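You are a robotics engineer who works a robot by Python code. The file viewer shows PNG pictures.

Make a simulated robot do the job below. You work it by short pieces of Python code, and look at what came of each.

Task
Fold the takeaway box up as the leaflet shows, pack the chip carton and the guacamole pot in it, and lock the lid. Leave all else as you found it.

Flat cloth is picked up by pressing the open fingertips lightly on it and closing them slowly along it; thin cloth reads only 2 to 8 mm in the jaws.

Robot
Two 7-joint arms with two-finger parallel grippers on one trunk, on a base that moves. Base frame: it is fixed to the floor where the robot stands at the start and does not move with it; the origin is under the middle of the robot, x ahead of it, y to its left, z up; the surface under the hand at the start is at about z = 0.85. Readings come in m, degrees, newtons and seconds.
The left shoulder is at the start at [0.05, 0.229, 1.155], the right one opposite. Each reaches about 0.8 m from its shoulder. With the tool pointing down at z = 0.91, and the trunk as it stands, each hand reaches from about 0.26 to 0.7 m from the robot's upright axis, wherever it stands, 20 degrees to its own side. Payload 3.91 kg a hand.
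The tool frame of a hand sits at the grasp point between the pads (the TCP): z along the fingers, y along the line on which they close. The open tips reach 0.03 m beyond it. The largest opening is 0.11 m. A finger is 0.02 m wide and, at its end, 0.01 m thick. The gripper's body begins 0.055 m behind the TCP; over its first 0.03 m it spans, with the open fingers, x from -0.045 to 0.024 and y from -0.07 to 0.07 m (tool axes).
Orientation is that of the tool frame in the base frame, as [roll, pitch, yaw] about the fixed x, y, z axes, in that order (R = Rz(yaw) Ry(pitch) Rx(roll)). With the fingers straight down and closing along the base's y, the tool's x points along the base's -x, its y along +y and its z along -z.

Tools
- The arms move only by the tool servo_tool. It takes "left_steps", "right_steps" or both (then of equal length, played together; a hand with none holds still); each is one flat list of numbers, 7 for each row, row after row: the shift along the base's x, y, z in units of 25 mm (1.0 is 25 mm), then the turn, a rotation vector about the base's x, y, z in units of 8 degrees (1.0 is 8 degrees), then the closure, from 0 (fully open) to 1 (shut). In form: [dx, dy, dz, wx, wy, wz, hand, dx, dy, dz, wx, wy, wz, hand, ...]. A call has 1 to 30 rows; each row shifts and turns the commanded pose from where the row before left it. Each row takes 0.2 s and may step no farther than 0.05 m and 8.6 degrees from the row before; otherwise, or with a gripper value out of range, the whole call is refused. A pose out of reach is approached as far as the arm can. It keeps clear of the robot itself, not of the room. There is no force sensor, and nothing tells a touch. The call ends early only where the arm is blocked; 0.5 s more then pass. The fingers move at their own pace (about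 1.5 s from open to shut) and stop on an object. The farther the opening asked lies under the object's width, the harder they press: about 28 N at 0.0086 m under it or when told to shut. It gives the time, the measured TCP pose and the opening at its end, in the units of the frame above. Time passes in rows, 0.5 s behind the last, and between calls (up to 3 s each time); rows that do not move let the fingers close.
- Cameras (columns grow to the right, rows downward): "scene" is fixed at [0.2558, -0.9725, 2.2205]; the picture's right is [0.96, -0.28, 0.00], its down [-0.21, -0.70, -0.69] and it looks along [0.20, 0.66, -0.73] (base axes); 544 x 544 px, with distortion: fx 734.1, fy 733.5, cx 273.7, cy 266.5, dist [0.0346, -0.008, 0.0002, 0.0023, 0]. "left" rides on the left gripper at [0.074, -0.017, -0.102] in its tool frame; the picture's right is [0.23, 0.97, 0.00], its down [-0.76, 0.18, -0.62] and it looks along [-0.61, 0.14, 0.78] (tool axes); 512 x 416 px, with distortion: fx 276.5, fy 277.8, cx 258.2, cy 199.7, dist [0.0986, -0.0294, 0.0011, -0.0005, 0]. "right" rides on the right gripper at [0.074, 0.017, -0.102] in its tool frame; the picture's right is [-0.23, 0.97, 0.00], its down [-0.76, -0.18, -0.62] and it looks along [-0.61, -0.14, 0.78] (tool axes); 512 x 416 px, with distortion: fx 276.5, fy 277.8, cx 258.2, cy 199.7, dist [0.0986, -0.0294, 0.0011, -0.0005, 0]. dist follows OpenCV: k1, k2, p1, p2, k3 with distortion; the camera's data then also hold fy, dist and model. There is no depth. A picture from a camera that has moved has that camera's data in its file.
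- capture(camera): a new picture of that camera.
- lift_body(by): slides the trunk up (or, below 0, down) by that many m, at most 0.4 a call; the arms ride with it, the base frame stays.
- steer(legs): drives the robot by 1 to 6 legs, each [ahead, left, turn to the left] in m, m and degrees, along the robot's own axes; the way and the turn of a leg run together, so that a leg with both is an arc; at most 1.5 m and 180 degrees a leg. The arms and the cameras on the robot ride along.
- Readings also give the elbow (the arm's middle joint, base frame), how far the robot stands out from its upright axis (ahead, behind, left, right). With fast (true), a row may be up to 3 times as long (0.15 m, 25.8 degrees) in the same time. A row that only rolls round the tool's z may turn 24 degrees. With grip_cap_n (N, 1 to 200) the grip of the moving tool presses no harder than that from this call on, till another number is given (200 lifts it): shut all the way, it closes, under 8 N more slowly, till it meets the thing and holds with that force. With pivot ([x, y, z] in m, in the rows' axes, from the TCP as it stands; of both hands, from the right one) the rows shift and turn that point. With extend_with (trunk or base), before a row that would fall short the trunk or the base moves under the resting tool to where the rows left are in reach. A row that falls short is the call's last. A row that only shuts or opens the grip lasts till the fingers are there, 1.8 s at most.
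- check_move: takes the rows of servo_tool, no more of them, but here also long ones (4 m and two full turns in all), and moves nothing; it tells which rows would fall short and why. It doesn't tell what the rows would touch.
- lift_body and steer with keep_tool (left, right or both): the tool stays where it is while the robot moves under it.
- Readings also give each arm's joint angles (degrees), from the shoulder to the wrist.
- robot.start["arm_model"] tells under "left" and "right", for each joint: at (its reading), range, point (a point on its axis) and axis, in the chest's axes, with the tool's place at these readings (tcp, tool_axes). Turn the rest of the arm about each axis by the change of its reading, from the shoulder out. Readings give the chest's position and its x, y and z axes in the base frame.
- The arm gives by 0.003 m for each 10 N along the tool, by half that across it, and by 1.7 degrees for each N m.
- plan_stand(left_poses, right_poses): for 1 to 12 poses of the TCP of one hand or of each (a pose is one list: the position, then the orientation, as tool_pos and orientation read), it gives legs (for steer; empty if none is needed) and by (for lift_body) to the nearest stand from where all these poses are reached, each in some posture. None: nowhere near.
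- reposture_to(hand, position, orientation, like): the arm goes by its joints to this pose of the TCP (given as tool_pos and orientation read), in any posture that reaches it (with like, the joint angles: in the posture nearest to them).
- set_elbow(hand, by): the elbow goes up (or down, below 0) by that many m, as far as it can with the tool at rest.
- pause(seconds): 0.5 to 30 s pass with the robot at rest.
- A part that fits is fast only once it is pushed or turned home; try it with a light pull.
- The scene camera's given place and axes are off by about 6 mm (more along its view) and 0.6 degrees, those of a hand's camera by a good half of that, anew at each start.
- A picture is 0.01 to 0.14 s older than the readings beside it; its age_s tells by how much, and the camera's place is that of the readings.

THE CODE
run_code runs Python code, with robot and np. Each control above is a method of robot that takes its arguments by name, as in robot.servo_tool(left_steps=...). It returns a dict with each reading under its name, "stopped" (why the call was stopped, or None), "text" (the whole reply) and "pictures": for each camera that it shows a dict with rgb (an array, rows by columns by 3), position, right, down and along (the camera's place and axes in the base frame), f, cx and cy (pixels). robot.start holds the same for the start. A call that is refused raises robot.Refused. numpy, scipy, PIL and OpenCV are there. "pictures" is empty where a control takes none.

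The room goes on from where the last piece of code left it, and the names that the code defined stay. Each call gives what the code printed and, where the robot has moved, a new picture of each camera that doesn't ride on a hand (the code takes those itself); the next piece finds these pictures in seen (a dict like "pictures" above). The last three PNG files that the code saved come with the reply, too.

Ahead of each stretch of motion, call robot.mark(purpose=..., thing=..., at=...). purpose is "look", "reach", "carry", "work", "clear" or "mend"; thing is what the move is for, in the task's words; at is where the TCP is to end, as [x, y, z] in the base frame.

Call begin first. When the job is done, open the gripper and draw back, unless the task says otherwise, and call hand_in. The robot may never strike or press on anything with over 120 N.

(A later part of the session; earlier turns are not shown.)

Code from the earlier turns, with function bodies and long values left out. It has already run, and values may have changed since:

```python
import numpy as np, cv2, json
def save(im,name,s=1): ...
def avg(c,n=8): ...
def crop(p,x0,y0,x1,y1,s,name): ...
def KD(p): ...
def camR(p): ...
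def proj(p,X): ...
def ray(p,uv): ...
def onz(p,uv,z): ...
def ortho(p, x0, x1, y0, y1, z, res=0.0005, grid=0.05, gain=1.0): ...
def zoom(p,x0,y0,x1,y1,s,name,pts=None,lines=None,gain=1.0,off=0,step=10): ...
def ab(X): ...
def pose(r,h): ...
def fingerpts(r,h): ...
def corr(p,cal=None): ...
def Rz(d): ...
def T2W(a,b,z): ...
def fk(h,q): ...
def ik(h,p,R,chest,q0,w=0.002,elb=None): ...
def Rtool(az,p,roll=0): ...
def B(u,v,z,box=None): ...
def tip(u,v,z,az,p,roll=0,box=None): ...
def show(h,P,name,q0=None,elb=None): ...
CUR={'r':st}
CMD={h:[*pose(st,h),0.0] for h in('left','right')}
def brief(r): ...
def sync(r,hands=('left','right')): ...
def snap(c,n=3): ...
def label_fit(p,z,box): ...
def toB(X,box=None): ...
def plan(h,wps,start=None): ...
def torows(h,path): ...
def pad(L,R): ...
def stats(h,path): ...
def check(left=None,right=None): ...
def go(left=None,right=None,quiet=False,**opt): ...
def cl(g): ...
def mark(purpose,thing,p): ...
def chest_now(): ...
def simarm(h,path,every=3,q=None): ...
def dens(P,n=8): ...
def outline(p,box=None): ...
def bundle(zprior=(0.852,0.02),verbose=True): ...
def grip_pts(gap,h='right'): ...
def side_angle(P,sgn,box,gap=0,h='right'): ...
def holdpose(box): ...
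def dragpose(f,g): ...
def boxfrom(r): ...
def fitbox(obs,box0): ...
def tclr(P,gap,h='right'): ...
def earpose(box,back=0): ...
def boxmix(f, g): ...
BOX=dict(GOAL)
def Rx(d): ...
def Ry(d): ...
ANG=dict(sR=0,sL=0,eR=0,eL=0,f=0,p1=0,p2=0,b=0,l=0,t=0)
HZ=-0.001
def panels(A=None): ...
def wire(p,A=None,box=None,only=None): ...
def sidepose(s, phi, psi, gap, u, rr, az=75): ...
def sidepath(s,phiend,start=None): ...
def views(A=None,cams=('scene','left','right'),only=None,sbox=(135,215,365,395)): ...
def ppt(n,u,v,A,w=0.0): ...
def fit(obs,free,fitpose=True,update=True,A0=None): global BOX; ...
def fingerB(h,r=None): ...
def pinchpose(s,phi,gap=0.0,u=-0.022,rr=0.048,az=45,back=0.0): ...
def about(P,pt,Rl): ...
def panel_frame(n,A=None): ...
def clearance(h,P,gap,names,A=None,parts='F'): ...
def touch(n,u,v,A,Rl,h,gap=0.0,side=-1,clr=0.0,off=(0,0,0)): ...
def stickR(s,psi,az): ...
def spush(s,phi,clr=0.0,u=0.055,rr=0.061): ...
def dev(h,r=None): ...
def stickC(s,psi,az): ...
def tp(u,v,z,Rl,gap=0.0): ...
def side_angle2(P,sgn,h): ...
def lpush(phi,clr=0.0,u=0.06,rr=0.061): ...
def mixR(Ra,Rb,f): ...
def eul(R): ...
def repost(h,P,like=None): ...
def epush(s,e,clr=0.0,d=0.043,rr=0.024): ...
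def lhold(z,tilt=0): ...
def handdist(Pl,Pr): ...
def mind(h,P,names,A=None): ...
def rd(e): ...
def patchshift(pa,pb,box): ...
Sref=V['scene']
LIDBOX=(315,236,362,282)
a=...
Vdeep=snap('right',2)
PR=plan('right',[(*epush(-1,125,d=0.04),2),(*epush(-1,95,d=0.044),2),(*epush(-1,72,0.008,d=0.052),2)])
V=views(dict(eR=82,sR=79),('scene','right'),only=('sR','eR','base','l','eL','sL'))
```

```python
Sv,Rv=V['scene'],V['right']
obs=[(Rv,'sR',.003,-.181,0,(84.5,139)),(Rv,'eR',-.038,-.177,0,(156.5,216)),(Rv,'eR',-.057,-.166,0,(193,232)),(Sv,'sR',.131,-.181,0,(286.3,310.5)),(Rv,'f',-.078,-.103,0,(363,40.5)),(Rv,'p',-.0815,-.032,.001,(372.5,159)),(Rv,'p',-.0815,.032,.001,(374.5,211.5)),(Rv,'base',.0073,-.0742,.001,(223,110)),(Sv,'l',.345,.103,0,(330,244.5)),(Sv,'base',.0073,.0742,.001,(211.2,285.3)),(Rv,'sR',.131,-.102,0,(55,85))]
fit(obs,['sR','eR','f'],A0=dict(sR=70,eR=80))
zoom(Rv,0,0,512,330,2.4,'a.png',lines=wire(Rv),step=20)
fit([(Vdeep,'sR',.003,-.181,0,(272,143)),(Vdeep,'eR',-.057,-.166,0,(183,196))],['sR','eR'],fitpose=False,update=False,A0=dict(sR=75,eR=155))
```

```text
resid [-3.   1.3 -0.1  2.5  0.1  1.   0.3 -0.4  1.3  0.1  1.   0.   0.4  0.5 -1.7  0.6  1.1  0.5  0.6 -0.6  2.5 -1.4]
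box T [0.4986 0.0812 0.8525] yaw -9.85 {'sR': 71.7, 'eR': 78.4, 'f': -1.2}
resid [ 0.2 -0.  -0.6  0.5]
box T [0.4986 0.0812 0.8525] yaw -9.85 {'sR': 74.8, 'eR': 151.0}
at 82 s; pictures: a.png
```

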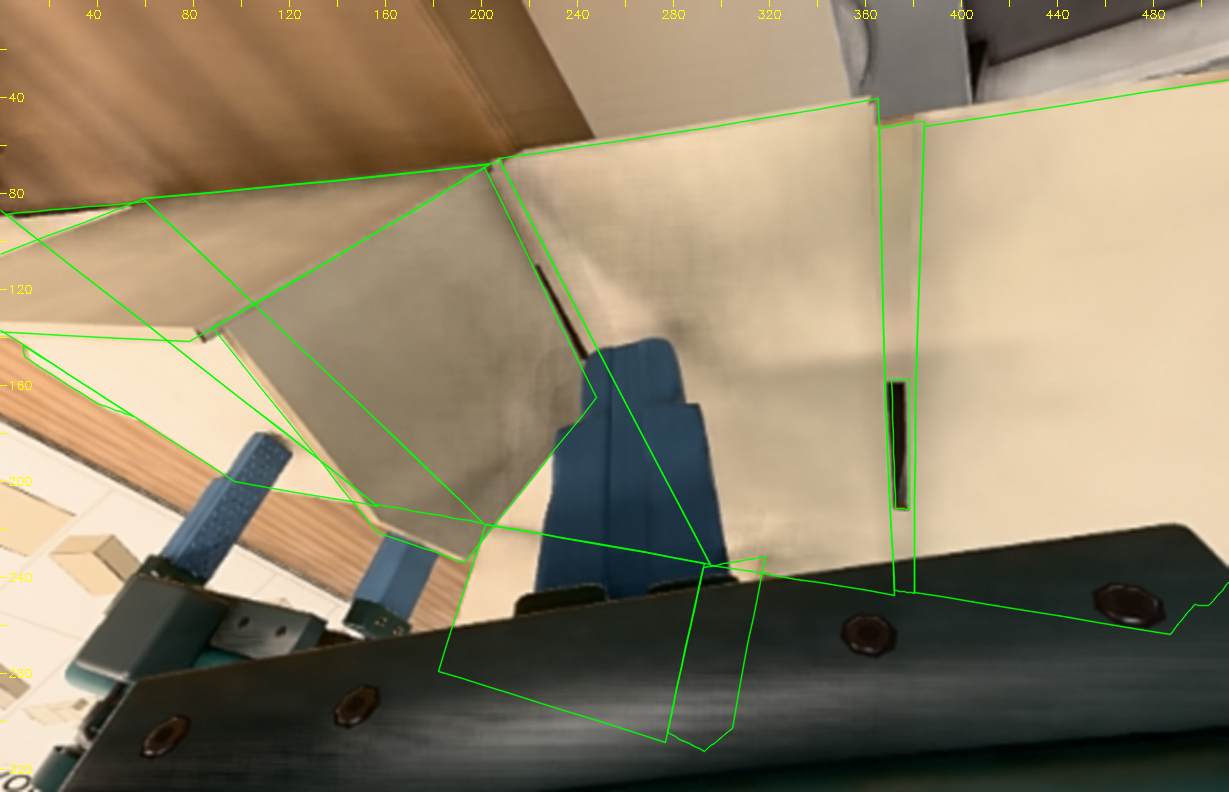

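```python
ANG.update(f=0,p1=-1)
def ld(e): return np.interp(e,[50,100,150],[0.05,0.036,0.039])
def lepush(e,clr=0.0):
    az=np.interp(e,[50,100,150],[52,55,62]); pit=np.interp(e,[50,150],[44,44])
    return touch('eL',0.003-ld(e),0.102+0.022,{'eL':e},Rtool(az,pit),'right',clr=clr)
a0=lepush(50,0.008)
Rm=mixR(CMD['right'][1],a0[1],0.6)
PR=plan('right',[(B(-0.058,0.0,0.035)-0.03*Rm[:,2],Rm,1.0,4),(B(-0.062,0.062,0.03)-0.03*a0[1][:,2],a0[1],1.0,3),(*a0,2),(*lepush(70),2),(*lepush(90),3)])
ES=[50]*9+[58,70,77,84,90]
REST=list(range(98,153,9))
for P,e_ in list(zip(PR,ES))+[(lepush(a),a) for a in REST]:
    A=dict(eL=e_); c1=clearance('right',P,0,['sL','eL','eR','f','base'],A); c2=clearance('right',P,0,['sL','eL','eR','sR','f'],A,'B')
    print(e_,toB(P[0]+.03*P[1][:,2]).round(3),{k:v[0] for k,v in c1.items()},c1['eL'][1],{k:v[0] for k,v in c2.items()},round(handdist(CMD['left'],P),3))
check(right=PR+[lepush(a) for a in REST]); simarm('right',PR+[lepush(a) for a in REST])
```

```text
50 [[-0.038 -0.054  0.031]] {'sL': 0.1565, 'eL': 0.1032, 'eR': 0.0205, 'f': 0.0246, 'base': 0.0438} [-0.143, 0.103, 0.058] {'sL': 0.1782, 'eL': 0.1248, 'eR': 0.0444, 'sR': 0.0501, 'f': 0.0873} 0.109
50 [[-0.046 -0.038  0.032]] {'sL': 0.144, 'eL': 0.0885, 'eR': 0.0294, 'f': 0.0257, 'base': 0.05} [-0.135, 0.109, 0.042] {'sL': 0.1728, 'eL': 0.1186, 'eR': 0.0415, 'sR': 0.0504, 'f': 0.0901} 0.112
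50 [[-0.053 -0.019  0.034]] {'sL': 0.1304, 'eL': 0.0727, 'eR': 0.0421, 'f': 0.0271, 'base': 0.0567} [-0.125, 0.116, 0.026] {'sL': 0.1662, 'eL': 0.1121, 'eR': 0.0383, 'sR': 0.0546, 'f': 0.0916} 0.114
50 [[-0.058  0.     0.035]] {'sL': 0.1167, 'eL': 0.0578, 'eR': 0.0568, 'f': 0.0282, 'base': 0.0613} [-0.114, 0.122, 0.011] {'sL': 0.1583, 'eL': 0.1051, 'eR': 0.0381, 'sR': 0.0621, 'f': 0.0909} 0.116
50 [[-0.06   0.021  0.035]] {'sL': 0.1008, 'eL': 0.0412, 'eR': 0.0706, 'f': 0.0279, 'base': 0.0634} [-0.098, 0.128, 0.006] {'sL': 0.1477, 'eL': 0.0955, 'eR': 0.0383, 'sR': 0.0727, 'f': 0.0864} 0.116
50 [[-0.062  0.044  0.032]] {'sL': 0.084, 'eL': 0.024, 'eR': 0.0861, 'f': 0.0261, 'base': 0.0639} [-0.081, 0.13, 0.001] {'sL': 0.1351, 'eL': 0.0839, 'eR': 0.0422, 'sR': 0.0864, 'f': 0.0786} 0.117
50 [[-0.062  0.062  0.03 ]] {'sL': 0.0713, 'eL': 0.0147, 'eR': 0.0975, 'f': 0.0238, 'base': 0.0627} [-0.068, 0.131, -0.01] {'sL': 0.123, 'eL': 0.073, 'eR': 0.05, 'sR': 0.0982, 'f': 0.0728} 0.117
50 [[-0.056  0.076  0.027]] {'sL': 0.0577, 'eL': 0.0139, 'eR': 0.1017, 'f': 0.021, 'base': 0.056} [-0.059, 0.136, -0.014] {'sL': 0.1084, 'eL': 0.0604, 'eR': 0.0513, 'sR': 0.1045, 'f': 0.07} 0.111
50 [[-0.045  0.082  0.026]] {'sL': 0.0452, 'eL': 0.006, 'eR': 0.0992, 'f': 0.0194, 'base': 0.0462} [-0.062, 0.145, -0.003] {'sL': 0.0971, 'eL': 0.0513, 'eR': 0.0484, 'sR': 0.1031, 'f': 0.0684} 0.101
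58 [[-0.034  0.076  0.027]] {'sL': 0.0414, 'eL': 0.0017, 'eR': 0.0877, 'f': 0.0207, 'base': 0.0372} [-0.058, 0.144, -0.001] {'sL': 0.0958, 'eL': 0.0499, 'eR': 0.037, 'sR': 0.0916, 'f': 0.0651} 0.089
70 [[-0.024  0.07   0.028]] {'sL': 0.0406, 'eL': 0.0011, 'eR': 0.0769, 'f': 0.0221, 'base': 0.0303} [-0.039, 0.131, -0.001] {'sL': 0.0954, 'eL': 0.0511, 'eR': 0.0259, 'sR': 0.081, 'f': 0.0584} 0.078
77 [[-0.018  0.069  0.028]] {'sL': 0.0374, 'eL': 0.0002, 'eR': 0.073, 'f': 0.0223, 'base': 0.0264} [-0.038, 0.131, 0.0] {'sL': 0.0927, 'eL': 0.0503, 'eR': 0.022, 'sR': 0.0772, 'f': 0.0543} 0.071
84 [[-0.013  0.069  0.029]] {'sL': 0.0349, 'eL': 0.0003, 'eR': 0.0702, 'f': 0.0224, 'base': 0.0241} [-0.037, 0.131, 0.0] {'sL': 0.0906, 'eL': 0.0509, 'eR': 0.0194, 'sR': 0.0744, 'f': 0.0516} 0.066
90 [[-0.01   0.069  0.029]] {'sL': 0.0337, 'eL': 0.0011, 'eR': 0.0688, 'f': 0.0224, 'base': 0.0232} [-0.037, 0.131, -0.001] {'sL': 0.0893, 'eL': 0.052, 'eR': 0.0187, 'sR': 0.0729, 'f': 0.0503} 0.063
98 [[-0.004  0.069  0.028]] {'sL': 0.0306, 'eL': 0.0011, 'eR': 0.0676, 'f': 0.0222, 'base': 0.0222} [-0.036, 0.131, -0.001] {'sL': 0.0861, 'eL': 0.0527, 'eR': 0.0197, 'sR': 0.0712, 'f': 0.0481} 0.057
107 [[0.002 0.069 0.028]] {'sL': 0.0294, 'eL': 0.0011, 'eR': 0.0654, 'f': 0.0223, 'base': 0.0223} [-0.038, 0.131, -0.001] {'sL': 0.0836, 'eL': 0.0553, 'eR': 0.0233, 'sR': 0.0688, 'f': 0.0467} 0.049
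116 [[0.009 0.069 0.028]] {'sL': 0.0289, 'eL': 0.0011, 'eR': 0.0645, 'f': 0.0223, 'base': 0.0223} [-0.04, 0.131, -0.001] {'sL': 0.0808, 'eL': 0.058, 'eR': 0.027, 'sR': 0.0679, 'f': 0.0466} 0.041
125 [[0.016 0.071 0.028]] {'sL': 0.0275, 'eL': 0.0011, 'eR': 0.0659, 'f': 0.0224, 'base': 0.022} [-0.042, 0.131, -0.001] {'sL': 0.0772, 'eL': 0.0606, 'eR': 0.0303, 'sR': 0.0689, 'f': 0.0463} 0.032
134 [[0.023 0.073 0.028]] {'sL': 0.0248, 'eL': 0.0011, 'eR': 0.0694, 'f': 0.024, 'base': 0.0214} [-0.043, 0.131, -0.001] {'sL': 0.0727, 'eL': 0.0624, 'eR': 0.0294, 'sR': 0.0709, 'f': 0.0457} 0.024
143 [[0.029 0.078 0.027]] {'sL': 0.0207, 'eL': 0.0011, 'eR': 0.0747, 'f': 0.0268, 'base': 0.0205} [-0.045, 0.131, -0.001] {'sL': 0.0676, 'eL': 0.0622, 'eR': 0.029, 'sR': 0.0715, 'f': 0.0448} 0.016
152 [[0.034 0.083 0.026]] {'sL': 0.0154, 'eL': 0.0011, 'eR': 0.0812, 'f': 0.0298, 'base': 0.0194} [-0.046, 0.131, -0.001] {'sL': 0.062, 'eL': 0.0616, 'eR': 0.0257, 'sR': 0.0678, 'f': 0.0437} 0.011
right (21, np.float64(0.0219), np.float64(7.43))
every row is in reach
2 [  82.    9. -101.  114.   42.  -77.   59.] err 0.000 0.0 elb [ 0.441 -0.282  1.108] wr [ 0.338 -0.003  1.065]
5 [ 73.   3. -98. 107.  28. -75.  76.] err 0.000 0.0 elb [ 0.428 -0.251  1.065] wr [0.33  0.032 1.042]
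8 [ 72.  -2. -97.  97.  27. -70.  75.] err 0.000 0.0 elb [ 0.422 -0.227  1.058] wr [0.351 0.064 1.031]
11 [ 73.   3. -97.  97.  30. -65.  71.] err 0.000 0.0 elb [ 0.429 -0.252  1.065] wr [0.379 0.043 1.034]
14 [ 74.   4. -96.  96.  31. -62.  69.] err 0.000 0.0 elb [ 0.431 -0.258  1.069] wr [0.394 0.038 1.034]
17 [ 75.   6. -97.  93.  35. -55.  62.] err 0.000 0.0 elb [ 0.433 -0.268  1.075] wr [0.422 0.029 1.034]
20 [ 76.   5. -97.  87.  40. -49.  55.] err 0.000 0.0 elb [ 0.434 -0.264  1.08 ] wr [0.449 0.032 1.031]
at 82 s; pictures: scene
```

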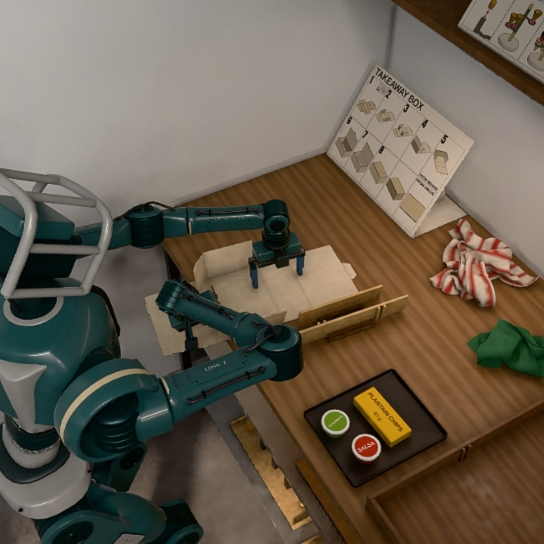

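```python
def lepush(e,clr=0.0):
    az=np.interp(e,[50,100,150],[53,54,54])
    return touch('eL',0.003-ld(e),0.102+0.021,{'eL':e},Rtool(az,43),'right',clr=clr)
mark('mend','takeaway box: left ear',lepush(150)[0])
r=robot.set_elbow(hand='left',by=0.09); CUR['r']=r; brief(r)
s=snap('scene',3); print(patchshift(Sref,s,LIDBOX))
a0=lepush(50,0.008)
PR=plan('right',[(B(-0.058,0.0,0.035)-0.03*Rm[:,2],Rm,1.0,4),(B(-0.062,0.062,0.03)-0.03*a0[1][:,2],a0[1],1.0,3),(*a0,2),(*lepush(70),2),(*lepush(88),2)])
t=check(right=PR+[lepush(a) for a in REST]); print(handdist(CMD['left'],lepush(152)))
if 'every row' in t:
    r=go(right=PR)
    V=views(dict(eL=88,sL=80),('scene','right'),only=('sR','eR','base','l','eL','sL'))
```

```text
left [0.6303 0.2354 0.8829] dev mm [-0.9 -0.2 11.4] deg [ 0.1  1.1 -0.3] gap 0.1085 q [83.9, 2.5, -96.9, 34.2, 92.1, -79.6, -74.5] elbowT [0.387 0.194 1.12 ]
right [0.4262 0.1144 0.9084] dev mm [ 0.5 -0.8  0.1] deg [0.1 0.  0.1] gap 0.0 q [88.3, 12.1, -104.8, 116.2, 50.8, -78.3, 42.3] elbowT [ 0.448 -0.298  1.14 ]
t 84.6 chest [0.0716, -0.0562, 1.1549] [0.073, -0.058, 20.0]
[-0.06  0.04]
right (20, np.float64(0.0217), np.float64(7.43))
every row is in reach
0.02023716521061189
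left [0.6305 0.2355 0.8827] dev mm [-0.7 -0.1 11.2] deg [-0.1  1.2 -0.3] gap 0.1089 q [83.7, 2.2, -96.9, 33.4, 92.2, -79.7, -74.9] elbowT [0.389 0.193 1.12 ]
right [0.4402 0.2407 0.8995] dev mm [-0.2 -0.2 -1.1] deg [-0.   0.2  0.3] gap 0.0 q [73.4, 3.8, -97.1, 97.5, 28.5, -63.3, 71.5] elbowT [ 0.431 -0.258  1.061]
t 87.5 chest [0.0719, -0.0559, 1.1562] [0.0729, -0.058, 20.0]
at 88 s; pictures: scene, v_s.png, v_r.png
```

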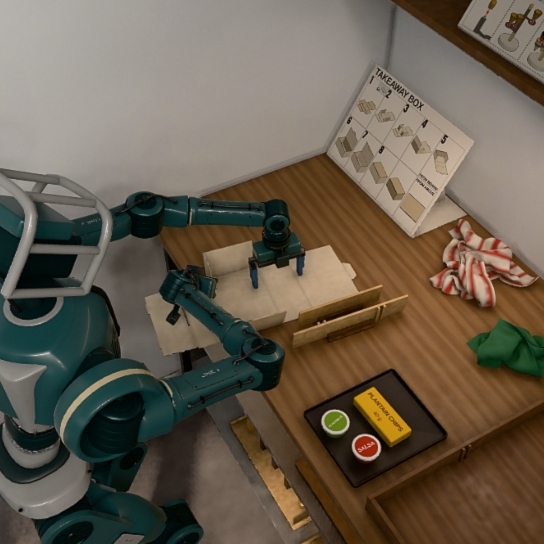

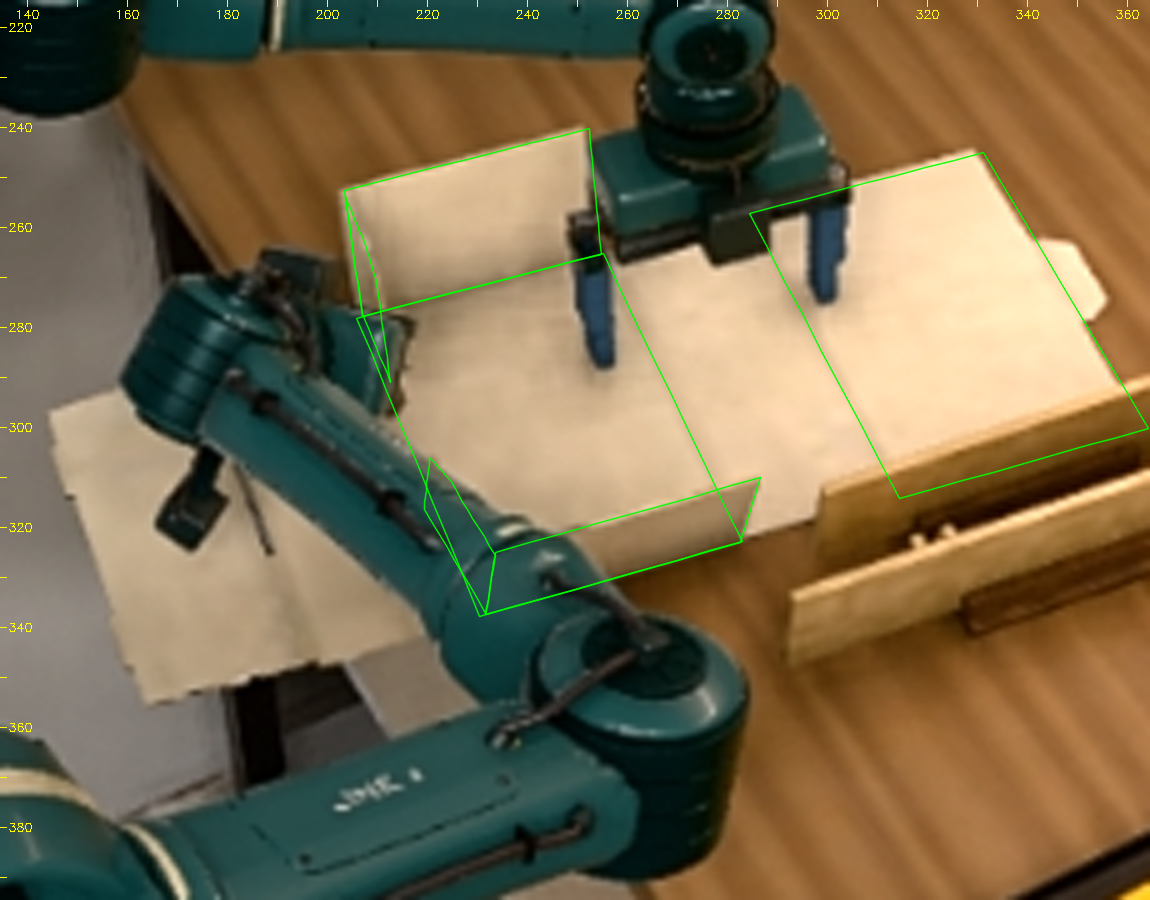

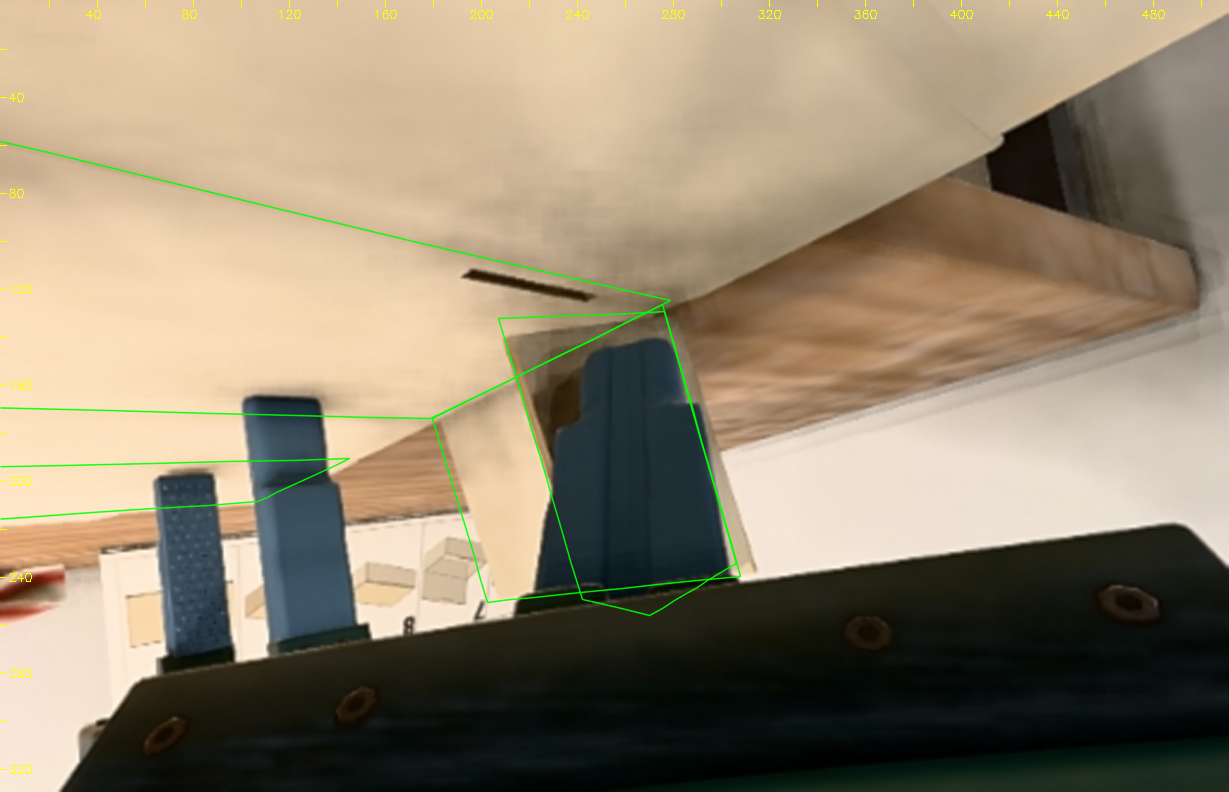

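```python
def ld(e): return np.interp(e,[50,88,150],[0.05,0.039,0.046])
Sref=V['scene']
for seg in ([97,106],[116,127],[137,145,150]):
    r=go(right=[lepush(a) for a in seg],quiet=True); s=snap('scene',3); sh=patchshift(Sref,s,LIDBOX); a=seg[-1]
    print(a,dev('right'),dev('left'),sh)
    if np.linalg.norm(dev('right'))>3.6 or np.linalg.norm(sh)>0.5: break
V=views(dict(eL=a,sL=77),('scene','right'),only=('sR','eR','base','l','eL','sL'))
```

```text
106 [-1.6  0.3 -1. ] [-0.7 -0.1 11.2] [0.   0.02]
127 [ 0.5  0.3 -0.5] [-0.8 -0.1 11.2] [-0.02  0.01]
150 [-1.4 -2.1 -0.2] [-0.8 -0.1 11.2] [-0.03  0.01]
at 91 s; pictures: scene, v_s.png, v_r.png
```

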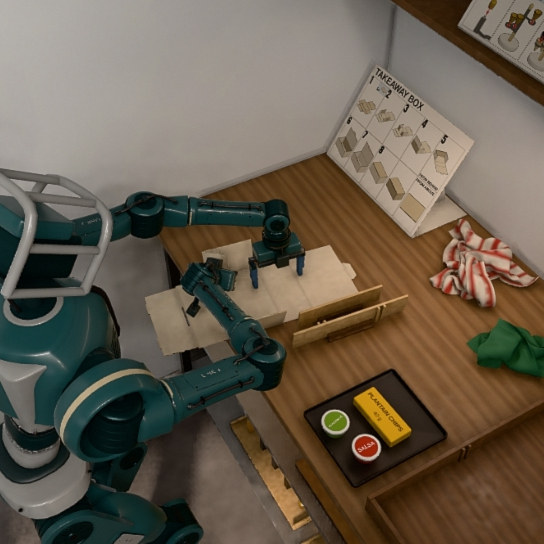

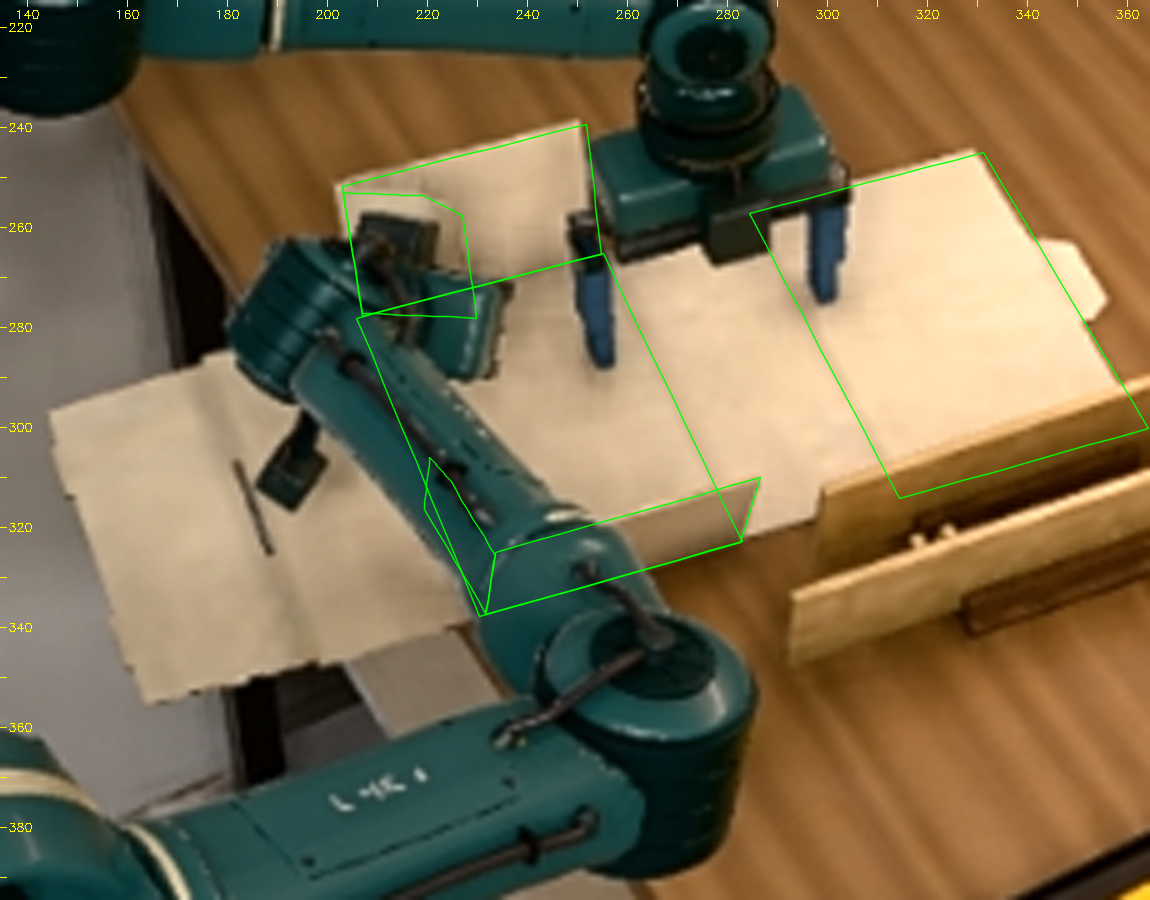

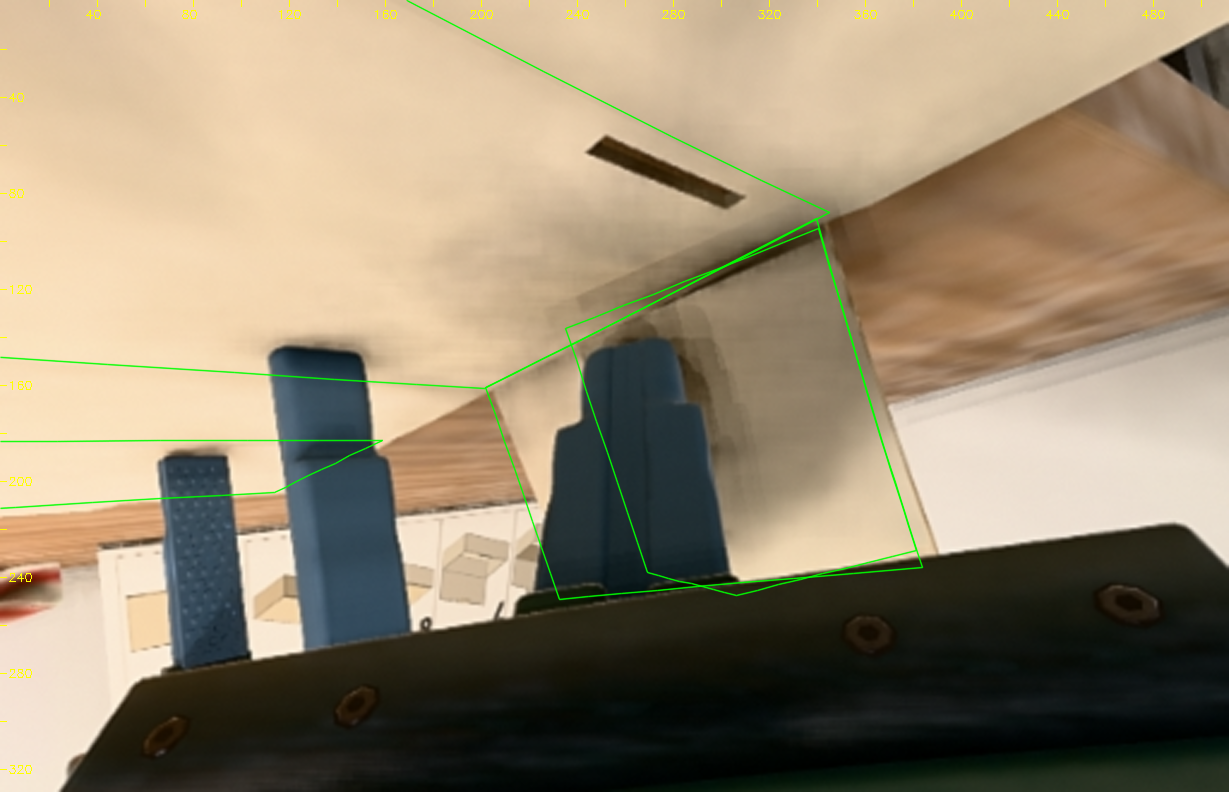

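```python
ANG.update(eL=78,sL=74)
def Rwrap(th_,ga):
    t,g=np.radians(th_),np.radians(ga); y=-np.array([np.sin(t),0,np.cos(t)]); z=np.cos(g)*np.array([np.cos(t),0,-np.sin(t)])+np.sin(g)*np.array([0,1.,0])
    return np.c_[np.cross(y,z),y,z]
K0=Rtool(66,22)
def fpush(f,Rl,v,rr,gap=0.0,clr=0.0):
    off=np.array([0,gap/2+0.004,0]) if gap>0.004 else np.zeros(3)
    return touch('f',-rr,v,dict(f=f),Rl,'right',gap=gap,clr=clr,off=off)
def solve_front(P):
    F,_=grip_pts(0.11*(1-P[2]),'right'); X=toB(P[0]+F@P[1].T); X=X[np.abs(X[:,1])<0.103]
    rr=np.hypot(X[:,0],X[:,2]-HZ); a=np.degrees(np.arctan2(X[:,2]-HZ,-X[:,0])+0.0011/rr); m=(rr<0.078)&(a<100)
    if not m.any(): return None,None
    f=a[m].max(); X=X[np.abs(X[:,1])<0.097]; best=0;sB=0
    for be in np.arange(0,181,1.0):
        o,M=panel_frame('i',dict(f=f,p1=be/2,p2=be/2)); Y=(X-o)@M; k=(Y[:,0]<-.085)&(Y[:,0]>-.163)&(Y[:,2]>-0.0011)
        if be>100: k&=Y[:,2]<0.0
        if be>100 and (X[k][:,0]<0).all(): k[:]=False
        if k.any(): best=be+1; sB=-Y[k][Y[k][:,2].argmax(),0]-.085
    return round(f,1),(best,round(sB,3))
Rk=[K0,mixR(K0,Rwrap(14,46),0.2),mixR(K0,Rwrap(14,46),0.5),mixR(K0,Rwrap(14,46),0.8),Rwrap(14,46)]
under=fpush(0,K0,-0.083,0.056,clr=0.005)
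KF=[(*fpush(22,Rk[1],-0.08,0.058),4),(*fpush(48,Rk[2],-0.068,0.06),4),(*fpush(72,Rk[3],-0.055,0.058,0.02),4),(*fpush(87,Rk[4],-0.045,0.054,0.06),4)]
PF=plan('right',KF,start=list(under))
for P in [under]+PF:
    f,be=solve_front(P); A=dict(f=max(f,0),p1=be[0]/2,p2=be[0]/2); g=0.11*(1-P[2])
    print(f,be,round(g,3),{k:v[0] for k,v in clearance('right',P,g,['f','i','sR','eR'],A,'B').items()},tclr(P,g))
p,R,c=CMD['right']; Rm=mixR(R,K0,0.5)
PA=plan('right',[(B(0.006,0.058,0.028)-0.03*R[:,2],R,1,2),(B(-0.04,0.02,0.032)-0.03*R[:,2],R,1,3),(B(-0.062,-0.085,0.036)-0.03*Rm[:,2],Rm,1,4),(*tp(-0.068,-0.128,0.005,K0),3),(under[0]-0.028*under[1][:,2]+[0,0,-0.012],under[1],1,2),(*under,2)])
print([ (mind('right',P,['f','i']),mind('right',P,['eR','sR'])) for P in PA])
check(right=PA); q=simarm('right',PA,every=4); simarm('right',PF,every=4,q=q); print(stats('right',PA+PF))
```

```text
-3.9 (0, 0) 0.0 {'f': 0.0498, 'i': 0.0295, 'sR': 0.0521, 'eR': 0.0521} [0.0358, 0.0325]
0.2 (0, 0) 0.0 {'f': 0.0517, 'i': 0.0292, 'sR': 0.05, 'eR': 0.05} [0.0376, 0.0361]
5.5 (0, 0) 0.0 {'f': 0.0521, 'i': 0.0234, 'sR': 0.0484, 'eR': 0.0489} [0.0402, 0.0406]
13.8 (0, 0) 0.0 {'f': 0.0514, 'i': 0.0143, 'sR': 0.0503, 'eR': 0.0515} [0.0429, 0.0462]
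22.0 (0, 0) 0.0 {'f': 0.0514, 'i': 0.0126, 'sR': 0.0551, 'eR': 0.0565} [0.0435, 0.054]
30.3 (0, 0) 0.0 {'f': 0.051, 'i': 0.0183, 'sR': 0.058, 'eR': 0.0597} [0.0414, 0.0632]
37.2 (0, 0) 0.0 {'f': 0.0506, 'i': 0.0193, 'sR': 0.0589, 'eR': 0.0604} [0.0403, 0.0748]
42.0 (0, 0) 0.0 {'f': 0.0499, 'i': 0.0168, 'sR': 0.0583, 'eR': 0.0598} [0.0417, 0.0868]
48.0 (np.float64(9.0), np.float64(0.001)) 0.0 {'f': 0.0495, 'i': 0.0176, 'sR': 0.0572, 'eR': 0.0592} [0.0451, 0.0918]
56.1 (0, 0) 0.002 {'f': 0.0501, 'i': 0.0138, 'sR': 0.0578, 'eR': 0.0604} [0.0456, 0.085]
69.7 (0, 0) 0.007 {'f': 0.0533, 'i': 0.0179, 'sR': 0.0581, 'eR': 0.0604} [0.0443, 0.0789]
80.8 (0, 0) 0.013 {'f': 0.0567, 'i': 0.0368, 'sR': 0.0572, 'eR': 0.0594} [0.0441, 0.0757]
87.7 (0, 0) 0.02 {'f': 0.0598, 'i': 0.0463, 'sR': 0.0562, 'eR': 0.0579} [0.0455, 0.0717]
76.9 (np.float64(101.0), np.float64(0.011)) 0.029 {'f': 0.0463, 'i': 0.0518, 'sR': 0.0556, 'eR': 0.0562} [0.0469, 0.0672]
81.1 (np.float64(63.0), np.float64(0.018)) 0.042 {'f': 0.0465, 'i': 0.0505, 'sR': 0.0544, 'eR': 0.0538} [0.0475, 0.0657]
84.6 (np.float64(40.0), np.float64(0.026)) 0.053 {'f': 0.0473, 'i': 0.05, 'sR': 0.0527, 'eR': 0.0512} [0.0474, 0.0666]
87.0 (np.float64(30.0), np.float64(0.032)) 0.06 {'f': 0.0478, 'i': 0.0504, 'sR': 0.0512, 'eR': 0.0492} [0.0474, 0.0649]
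[(0.024, 0.027), (0.022, 0.014), (0.023, 0.003), (0.025, 0.005), (0.026, 0.015), (0.026, 0.023), (0.027, 0.037), (0.028, 0.039), (0.029, 0.047), (0.024, 0.053), (0.021, 0.06), (0.022, 0.064), (0.011, 0.063), (0.016, 0.062), (0.01, 0.057), (0.005, 0.051)]
right (16, np.float64(0.0312), np.float64(5.49))
every row is in reach
3 [ 72.   9. -97. 107.  26. -68.  74.] err 0.000 0.0 elb [ 0.43  -0.283  1.06 ] wr [0.361 0.009 1.034]
7 [  68.   27. -103.  130.    8.  -68.   79.] err 0.000 0.0 elb [ 0.411 -0.381  1.046] wr [ 0.309 -0.1    1.016]
11 [  55.   48. -109.  132.  -31.  -43.   87.] err 0.000 0.0 elb [ 0.338 -0.488  1.026] wr [ 0.296 -0.203  0.94 ]
15 [  53.   38. -107.  121.  -31.  -43.   89.] err 0.000 0.0 elb [ 0.357 -0.444  1.   ] wr [ 0.316 -0.16   0.907]
3 [  59.   35. -111.  127.  -27.  -56.   74.] err 0.000 0.0 elb [ 0.376 -0.425  1.013] wr [ 0.295 -0.146  0.935]
7 [  66.   28. -114.  128.  -23.  -69.   55.] err 0.000 0.0 elb [ 0.404 -0.39   1.035] wr [ 0.289 -0.122  0.96 ]
11 [  74.   23. -117.  126.  -22.  -76.   39.] err 0.000 0.0 elb [ 0.423 -0.364  1.066] wr [ 0.304 -0.106  0.97 ]
15 [  79.   20. -120.  124.  -22.  -79.   29.] err 0.000 0.0 elb [ 0.434 -0.344  1.089] wr [ 0.314 -0.093  0.975]
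(32, np.float64(0.0312), np.float64(6.18))
at 91 s; pictures: scene
```

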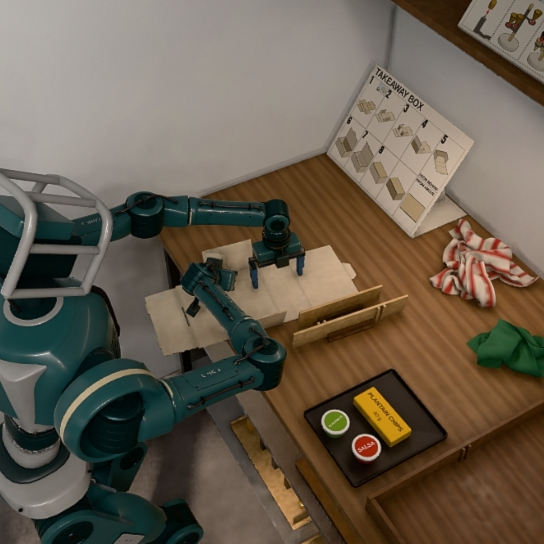

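```python
def wrap(f,be,rA,sB,ga,v,dz=0.0,p1=None):
    A=dict(f=f,p1=be/2 if p1 is None else p1,p2=be/2 if p1 is None else be-p1)
    PA_=ppt('f',-rA,v,A,-0.0011); PB_=ppt('i',-0.085-sB,v,A,-0.0011)
    e=PB_-PA_; gap=np.linalg.norm(e); e/=gap; d=np.array([e[2],0,-e[0]]); g=np.radians(ga)
    z=np.cos(g)*d+np.sin(g)*np.array([0,1.,0]); x=np.cross(e,z); Rl=np.c_[x,e,z]
    xc=0.0095*np.sign(x@d)
    p=(PA_+PB_)/2-Rl@np.array([xc,0,0.03])+[0,0,dz]
    return B(*p),Rz(BOX['yaw'])@Rl,cl(gap)
KEYS=[(0,0,.048,.048,83,-.078),(20,6,.048,.048,78,-.073),(45,14,.05,.05,70,-.064),(70,24,.052,.052,60,-.055),(87,35,.053,.054,52,-.05),(89,60,.052,.057,44,-.045),(89,90,.05,.058,35,-.04),(89,120,.043,.057,27,-.037),(89,145,.034,.054,21,-.035),(89,165,.028,.052,18,-.035)]
q=np.array(CUR['r']['right_joint angles'])
under=wrap(*KEYS[0],dz=-0.006)
p,R,c=CMD['right']; Rm=mixR(R,under[1],0.35); Rn=mixR(R,under[1],0.7)
PA=plan('right',[(B(-0.008,0.063,0.028)-0.03*R[:,2],R,1,3),(B(-0.055,0.03,0.034)-0.03*R[:,2],R,1,3),(B(-0.08,-0.07,0.04)-0.03*Rm[:,2],Rm,0.7,4),(B(-0.088,-0.135,0.018)-0.03*Rn[:,2],Rn,under[2],4),(under[0]-0.045*under[1][:,2]+[0,0,-0.005],under[1],under[2],4),(*under,3)])
print([ (mind('right',P,['f','i']),mind('right',P,['eR','sR']),tclr(P,.11*(1-P[2]))) for P in PA])
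check(right=PA); q=simarm('right',PA,every=5)
prev=under
for k in KEYS:
    P=wrap(*k); g=0.11*(1-P[2]); A=dict(f=k[0],p1=k[1]/2,p2=k[1]/2,eR=max(78,k[0]),eL=max(78,k[0]))
    print(k[:2],round(g,3),{n:v[0] for n,v in clearance('right',P,g,['f','i','sR','eR'],A).items()},{n:v[0] for n,v in clearance('right',P,g,['f','i','sR','eR'],A,'B').items()},tclr(P,g),round(handdist(CMD['left'],P),3))
    q=simarm('right',plan('right',[(*P,4)],start=list(prev)),every=4,q=q); prev=P
```

```text
[(0.025, 0.03, [0.0209, 0.0621]), (0.021, 0.022, [0.0217, 0.0694]), (0.022, 0.013, [0.0227, 0.0704]), (0.024, 0.015, [0.0247, 0.0725]), (0.026, 0.022, [0.029, 0.0774]), (0.028, 0.03, [0.0373, 0.0833]), (0.028, 0.035, [0.0441, 0.0851]), (0.029, 0.04, [0.0508, 0.0837]), (0.03, 0.046, [0.0557, 0.0806]), (0.03, 0.048, [0.0577, 0.0769]), (0.028, 0.048, [0.0554, 0.0716]), (0.029, 0.047, [0.0496, 0.0648]), (0.031, 0.048, [0.0432, 0.058]), (0.033, 0.05, [0.0392, 0.0521]), (0.03, 0.051, [0.0376, 0.0456]), (0.03, 0.051, [0.0367, 0.0393]), (0.028, 0.051, [0.035, 0.0344]), (0.026, 0.049, [0.0333, 0.0313]), (0.016, 0.044, [0.0309, 0.029]), (0.009, 0.041, [0.0277, 0.0257]), (0.005, 0.037, [0.0256, 0.0237])]
right (21, np.float64(0.0311), np.float64(7.0))
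every row is in reach
4 [ 72.   6. -97. 107.  25. -70.  75.] err 0.000 0.0 elb [ 0.429 -0.269  1.059] wr [0.348 0.02  1.035]
9 [  63.   36. -105.  133.  -10.  -52.   81.] err 0.000 0.0 elb [ 0.385 -0.429  1.032] wr [ 0.304 -0.143  0.987]
14 [  46.   53. -104.  119. -105.  -27.  150.] err 0.000 0.0 elb [ 0.305 -0.51   1.013] wr [ 0.324 -0.245  0.871]
19 [  50.   39. -112.  100. -123.  -42.  168.] err 0.000 0.0 elb [ 0.344 -0.446  0.986] wr [ 0.357 -0.206  0.805]
20 [  50.   37. -111.   99. -121.  -41.  167.] err 0.000 0.0 elb [ 0.347 -0.439  0.983] wr [ 0.359 -0.194  0.808]
(0, 0) 0.085 {'f': 0.0006, 'i': 0.0006, 'sR': 0.0354, 'eR': 0.0356} {'f': 0.0603, 'i': 0.0663, 'sR': 0.0589, 'eR': 0.0589} [0.0256, 0.0237] 0.165
3 [  50.   38. -110.  101. -121.  -40.  166.] err 0.000 0.0 elb [ 0.347 -0.441  0.985] wr [ 0.359 -0.194  0.814]
(20, 6) 0.085 {'f': 0.0006, 'i': 0.0006, 'sR': 0.036, 'eR': 0.0322} {'f': 0.0555, 'i': 0.0614, 'sR': 0.0547, 'eR': 0.0547} [0.0266, 0.0244] 0.157
3 [  71.   26. -138.  107.  -90.  -64.  172.] err 0.002 1.3 elb [ 0.412 -0.381  1.048] wr [ 0.34  -0.181  0.836]
(45, 14) 0.085 {'f': 0.0006, 'i': 0.0006, 'sR': 0.0397, 'eR': 0.0232} {'f': 0.0477, 'i': 0.0529, 'sR': 0.0505, 'eR': 0.0505} [0.0308, 0.0249] 0.142
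3 [ 16.  35. -67. 117. -90. -16. 172.] err 0.007 4.5 elb [ 0.234 -0.444  0.904] wr [ 0.316 -0.156  0.889]
(70, 24) 0.084 {'f': 0.0007, 'i': 0.0007, 'sR': 0.0451, 'eR': 0.0084} {'f': 0.0407, 'i': 0.0454, 'sR': 0.0407, 'eR': 0.0409} [0.0386, 0.036] 0.123
3 [ 19.  31. -65. 122. -46. -29. 160.] err 0.000 0.0 elb [ 0.249 -0.422  0.898] wr [ 0.32  -0.132  0.933]
(87, 35) 0.083 {'f': 0.0007, 'i': 0.0007, 'sR': 0.0474, 'eR': 0.0063} {'f': 0.0378, 'i': 0.0422, 'sR': 0.0261, 'eR': 0.0279} [0.0448, 0.051] 0.074
3 [ 29.  27. -65. 125. -14. -50. 158.] err 0.000 0.0 elb [ 0.294 -0.398  0.912] wr [ 0.34  -0.112  0.994]
(89, 60) 0.081 {'f': 0.0008, 'i': 0.0008, 'sR': 0.0544, 'eR': 0.0098} {'f': 0.0334, 'i': 0.0364, 'sR': 0.0257, 'eR': 0.0283} [0.0455, 0.0713] 0.049
3 [ 35.  20. -60. 123.   5. -68. 161.] err 0.000 0.0 elb [ 0.322 -0.361  0.918] wr [ 0.365 -0.09   1.041]
(89, 90) 0.073 {'f': 0.001, 'i': 0.0008, 'sR': 0.0616, 'eR': 0.0133} {'f': 0.0292, 'i': 0.0314, 'sR': 0.0311, 'eR': 0.0295} [0.0461, 0.0929] 0.031
3 [ 40.  12. -53. 114.  24. -84. 164.] err 0.000 0.0 elb [ 0.348 -0.317  0.931] wr [ 0.412 -0.065  1.081]
(89, 120) 0.058 {'f': 0.0011, 'i': 0.0009, 'sR': 0.0667, 'eR': 0.0136} {'f': 0.0258, 'i': 0.0258, 'sR': 0.0352, 'eR': 0.0258} [0.0418, 0.1019] 0.034
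3 [ 44.   6. -48. 102.  37. -94. 165.] err 0.000 0.0 elb [ 0.362 -0.282  0.945] wr [ 0.462 -0.043  1.097]
(89, 145) 0.04 {'f': 0.0011, 'i': 0.001, 'sR': 0.0711, 'eR': 0.0135} {'f': 0.0231, 'i': 0.0212, 'sR': 0.0384, 'eR': 0.02} [0.034, 0.1011] 0.026
3 [  47.    2.  -48.   94.   41. -100.  166.] err 0.000 0.0 elb [ 0.368 -0.262  0.953] wr [ 0.482 -0.022  1.095]
(89, 165) 0.023 {'f': 0.0011, 'i': 0.0011, 'sR': 0.072, 'eR': 0.0124} {'f': 0.0201, 'i': 0.0194, 'sR': 0.0394, 'eR': 0.0166} [0.0282, 0.0984] 0.027
3 [  47.    1.  -49.   93.   41. -102.  168.] err 0.000 0.0 elb [ 0.368 -0.254  0.954] wr [ 0.479 -0.011  1.092]
at 91 s; pictures: scene
```

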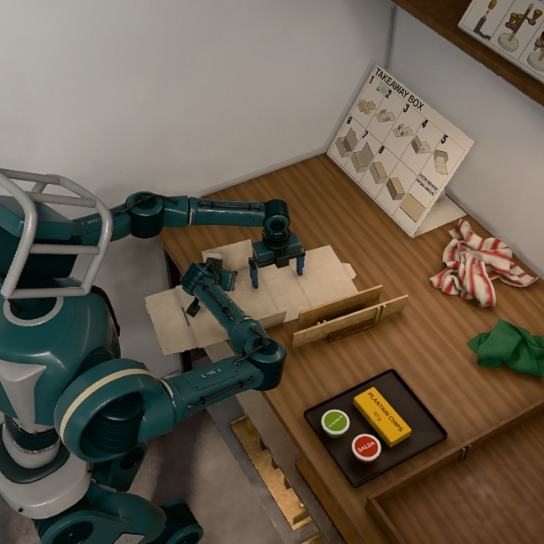

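```python
FLIP=Rz(180)
def wrap2(*k,**kw):
    p,R,c=wrap(*k,**kw); return p,R@FLIP,c
under=wrap2(*KEYS[0],dz=-0.006)
p,R,c=CMD['right']; Rb=Rz(BOX['yaw'])
def wp(u,v,z,az,pit,roll,c,n): Rl=Rtool(az,pit,roll); return B(*(np.array([u,v,z])-0.03*Rl[:,2])),Rb@Rl,c,n
PA=plan('right',[(B(-0.008,0.063,0.028)-0.03*R[:,2],R,1,3),wp(-0.055,0.03,0.036,55,42,-6,1,3),wp(-0.075,-0.03,0.05,62,34,-38,1,5),wp(-0.085,-0.095,0.052,71,22,-84,0.8,7),wp(-0.09,-0.135,0.03,80,8,-132,0.45,7),(under[0]-0.05*under[1][:,2]+[0,0,0.0],mixR(under[1],Rb@Rtool(80,8,-132),0.12),under[2],6),(*under,4)])
for P in PA[::2]: print(mind('right',P,['f','i']),mind('right',P,['eR','sR']),tclr(P,.11*(1-P[2])),end=' | ')
print(stats('right',PA)); check(right=PA); q=simarm('right',PA,every=5)
prev=under
for k in KEYS[1:]:
    P=wrap2(*k); g=0.11*(1-P[2]); A=dict(f=k[0],p1=k[1]/2,p2=k[1]/2,eR=max(78,k[0]),eL=max(78,k[0]))
    print(k[:2],{n:v[0] for n,v in clearance('right',P,g,['f','i','sR','eR'],A,'B').items()},tclr(P,g),round(handdist(CMD['left'],P),3),end=' ')
    q=simarm('right',plan('right',[(*P,4)],start=list(prev)),every=4,q=q); prev=P
```

```text
0.025 0.03 [0.0209, 0.0621] | 0.022 0.013 [0.0227, 0.0704] | 0.026 0.021 [0.0297, 0.0793] | 0.031 0.034 [0.0453, 0.0934] | 0.036 0.041 [0.0583, 0.1095] | 0.04 0.055 [0.0678, 0.1123] | 0.04 0.056 [0.0742, 0.1029] | 0.038 0.058 [0.0798, 0.0964] | 0.035 0.063 [0.0814, 0.0859] | 0.033 0.07 [0.0798, 0.0819] | 0.032 0.078 [0.0749, 0.0828] | 0.037 0.076 [0.0672, 0.0721] | 0.038 0.071 [0.058, 0.0582] | 0.036 0.062 [0.0467, 0.0452] | 0.03 0.055 [0.0377, 0.0364] | 0.03 0.051 [0.034, 0.0331] | 0.009 0.043 [0.0301, 0.0289] | 0.005 0.037 [0.0256, 0.0233] | (35, np.float64(0.0216), np.float64(9.17))
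right (35, np.float64(0.0216), np.float64(9.17))
every row is in reach
4 [ 73.   7. -98. 107.  25. -69.  73.] err 0.000 0.0 elb [ 0.431 -0.271  1.063] wr [0.348 0.016 1.034]
9 [  82.   16. -111.  125.   13.  -65.   58.] err 0.000 0.0 elb [ 0.44  -0.324  1.107] wr [ 0.311 -0.063  1.03 ]
14 [  89.   25. -127.  135.  -11.  -59.   41.] err 0.000 0.0 elb [ 0.435 -0.37   1.141] wr [ 0.3   -0.139  1.004]
19 [  93.   30. -144.  136.  -41.  -57.   24.] err 0.000 0.0 elb [ 0.426 -0.4    1.157] wr [ 0.301 -0.2    0.971]
24 [  85.   38. -147.  128.  -73.  -53.    3.] err 0.000 0.0 elb [ 0.404 -0.442  1.118] wr [ 0.313 -0.241  0.913]
29 [  72.   30. -147.  105.  -97.  -65.  -16.] err 0.000 0.0 elb [ 0.406 -0.407  1.058] wr [ 0.34  -0.244  0.814]
34 [  71.   23. -142.   99.  -96.  -64.  -23.] err 0.000 0.0 elb [ 0.415 -0.369  1.046] wr [ 0.359 -0.194  0.808]
(20, 6) {'f': 0.0556, 'i': 0.0614, 'sR': 0.0593, 'eR': 0.0593} [0.0266, 0.0251] 0.157 3 [  72.   25. -139.  106.  -91.  -65.   -6.] err 0.000 0.0 elb [ 0.415 -0.377  1.052] wr [ 0.345 -0.183  0.834]
(45, 14) {'f': 0.0476, 'i': 0.053, 'sR': 0.056, 'eR': 0.056} [0.0308, 0.0339] 0.142 3 [  70.   27. -131.  114.  -78.  -66.   11.] err 0.000 0.0 elb [ 0.41  -0.387  1.048] wr [ 0.326 -0.16   0.871]
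(70, 24) {'f': 0.0408, 'i': 0.0454, 'sR': 0.0544, 'eR': 0.0544} [0.0386, 0.0495] 0.123 3 [  70.   29. -120.  122.  -51.  -65.   21.] err 0.000 0.0 elb [ 0.409 -0.393  1.052] wr [ 0.32  -0.132  0.933]
(87, 35) {'f': 0.0393, 'i': 0.0426, 'sR': 0.0396, 'eR': 0.0404} [0.0448, 0.0646] 0.074 3 [  74.   29. -110.  125.  -21.  -63.   25.] err 0.000 0.0 elb [ 0.417 -0.392  1.073] wr [ 0.34  -0.112  0.994]
(89, 60) {'f': 0.0367, 'i': 0.038, 'sR': 0.0419, 'eR': 0.0391} [0.0455, 0.0805] 0.049 3 [  79.   27. -103.  123.    8.  -63.   27.] err 0.000 0.0 elb [ 0.427 -0.378  1.097] wr [ 0.365 -0.09   1.041]
(89, 90) {'f': 0.0372, 'i': 0.0355, 'sR': 0.0493, 'eR': 0.0363} [0.0461, 0.1016] 0.031 3 [ 84.  24. -98. 114.  40. -60.  23.] err 0.000 0.0 elb [ 0.436 -0.362  1.122] wr [ 0.412 -0.065  1.081]
(89, 120) {'f': 0.035, 'i': 0.033, 'sR': 0.0542, 'eR': 0.03} [0.0418, 0.1108] 0.034 3 [ 84.  20. -94. 102.  66. -60.  12.] err 0.000 0.0 elb [ 0.44  -0.341  1.125] wr [ 0.462 -0.043  1.097]
(89, 145) {'f': 0.0306, 'i': 0.0286, 'sR': 0.052, 'eR': 0.0256} [0.034, 0.1083] 0.015 3 [ 84.  16. -94.  94.  77. -65.   7.] err 0.000 0.0 elb [ 0.442 -0.319  1.122] wr [ 0.482 -0.022  1.095]
(89, 165) {'f': 0.0265, 'i': 0.0259, 'sR': 0.0503, 'eR': 0.0229} [0.0282, 0.1047] 0.018 3 [ 84.  14. -94.  93.  78. -67.   8.] err 0.000 0.0 elb [ 0.443 -0.308  1.122] wr [ 0.479 -0.011  1.092]
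at 91 s; pictures: scene
```

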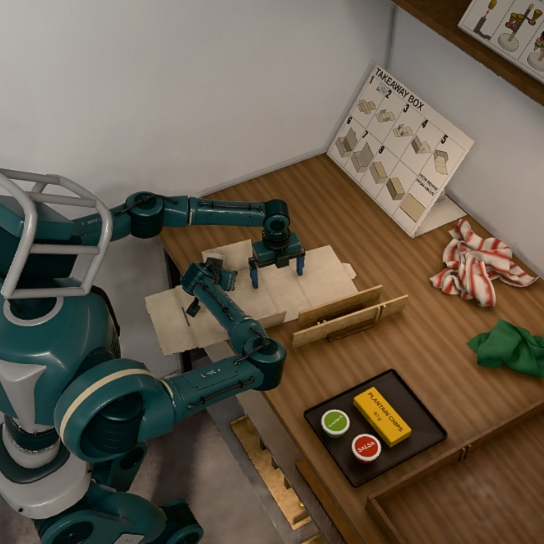

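```python
PA=plan('right',[(B(-0.008,0.063,0.028)-0.03*R[:,2],R,1,3),wp(-0.055,0.03,0.036,55,42,-6,1,3),wp(-0.075,-0.03,0.05,62,34,-36,1,5),wp(-0.085,-0.095,0.052,71,22,-82,0.8,7),wp(-0.09,-0.135,0.03,80,8,-129,0.45,7),(under[0]-0.048*under[1][:,2]+[0,0,-0.001],mixR(under[1],Rb@Rtool(80,8,-132),0.15),under[2],7)])
print(stats('right',PA))
mark('reach','takeaway box: front wall',under[0])
r=go(right=PA)
V=views(None,('scene','right'))
```

```text
(32, np.float64(0.0216), np.float64(8.3))
left [0.6303 0.2355 0.8827] dev mm [-0.9 -0.1 11.2] deg [-0.1  1.3 -0.1] gap 0.1089 q [83.8, 2.2, -96.9, 33.5, 92.2, -79.8, -74.8] elbowT [0.386 0.191 1.119]
right [0.3862 0.0318 0.8236] dev mm [ 0.6 -0.8 -0.9] deg [ 0.1 -0.1 -0.2] gap 0.0845 q [56.8, 41.2, -124.0, 103.2, -114.2, -49.3, -11.7] elbowT [ 0.357 -0.456  1.012]
t 98.9 chest [0.0733, -0.0558, 1.1563] [0.0729, -0.058, 20.0]
at 99 s; pictures: scene, v_s.png, v_r.png
```

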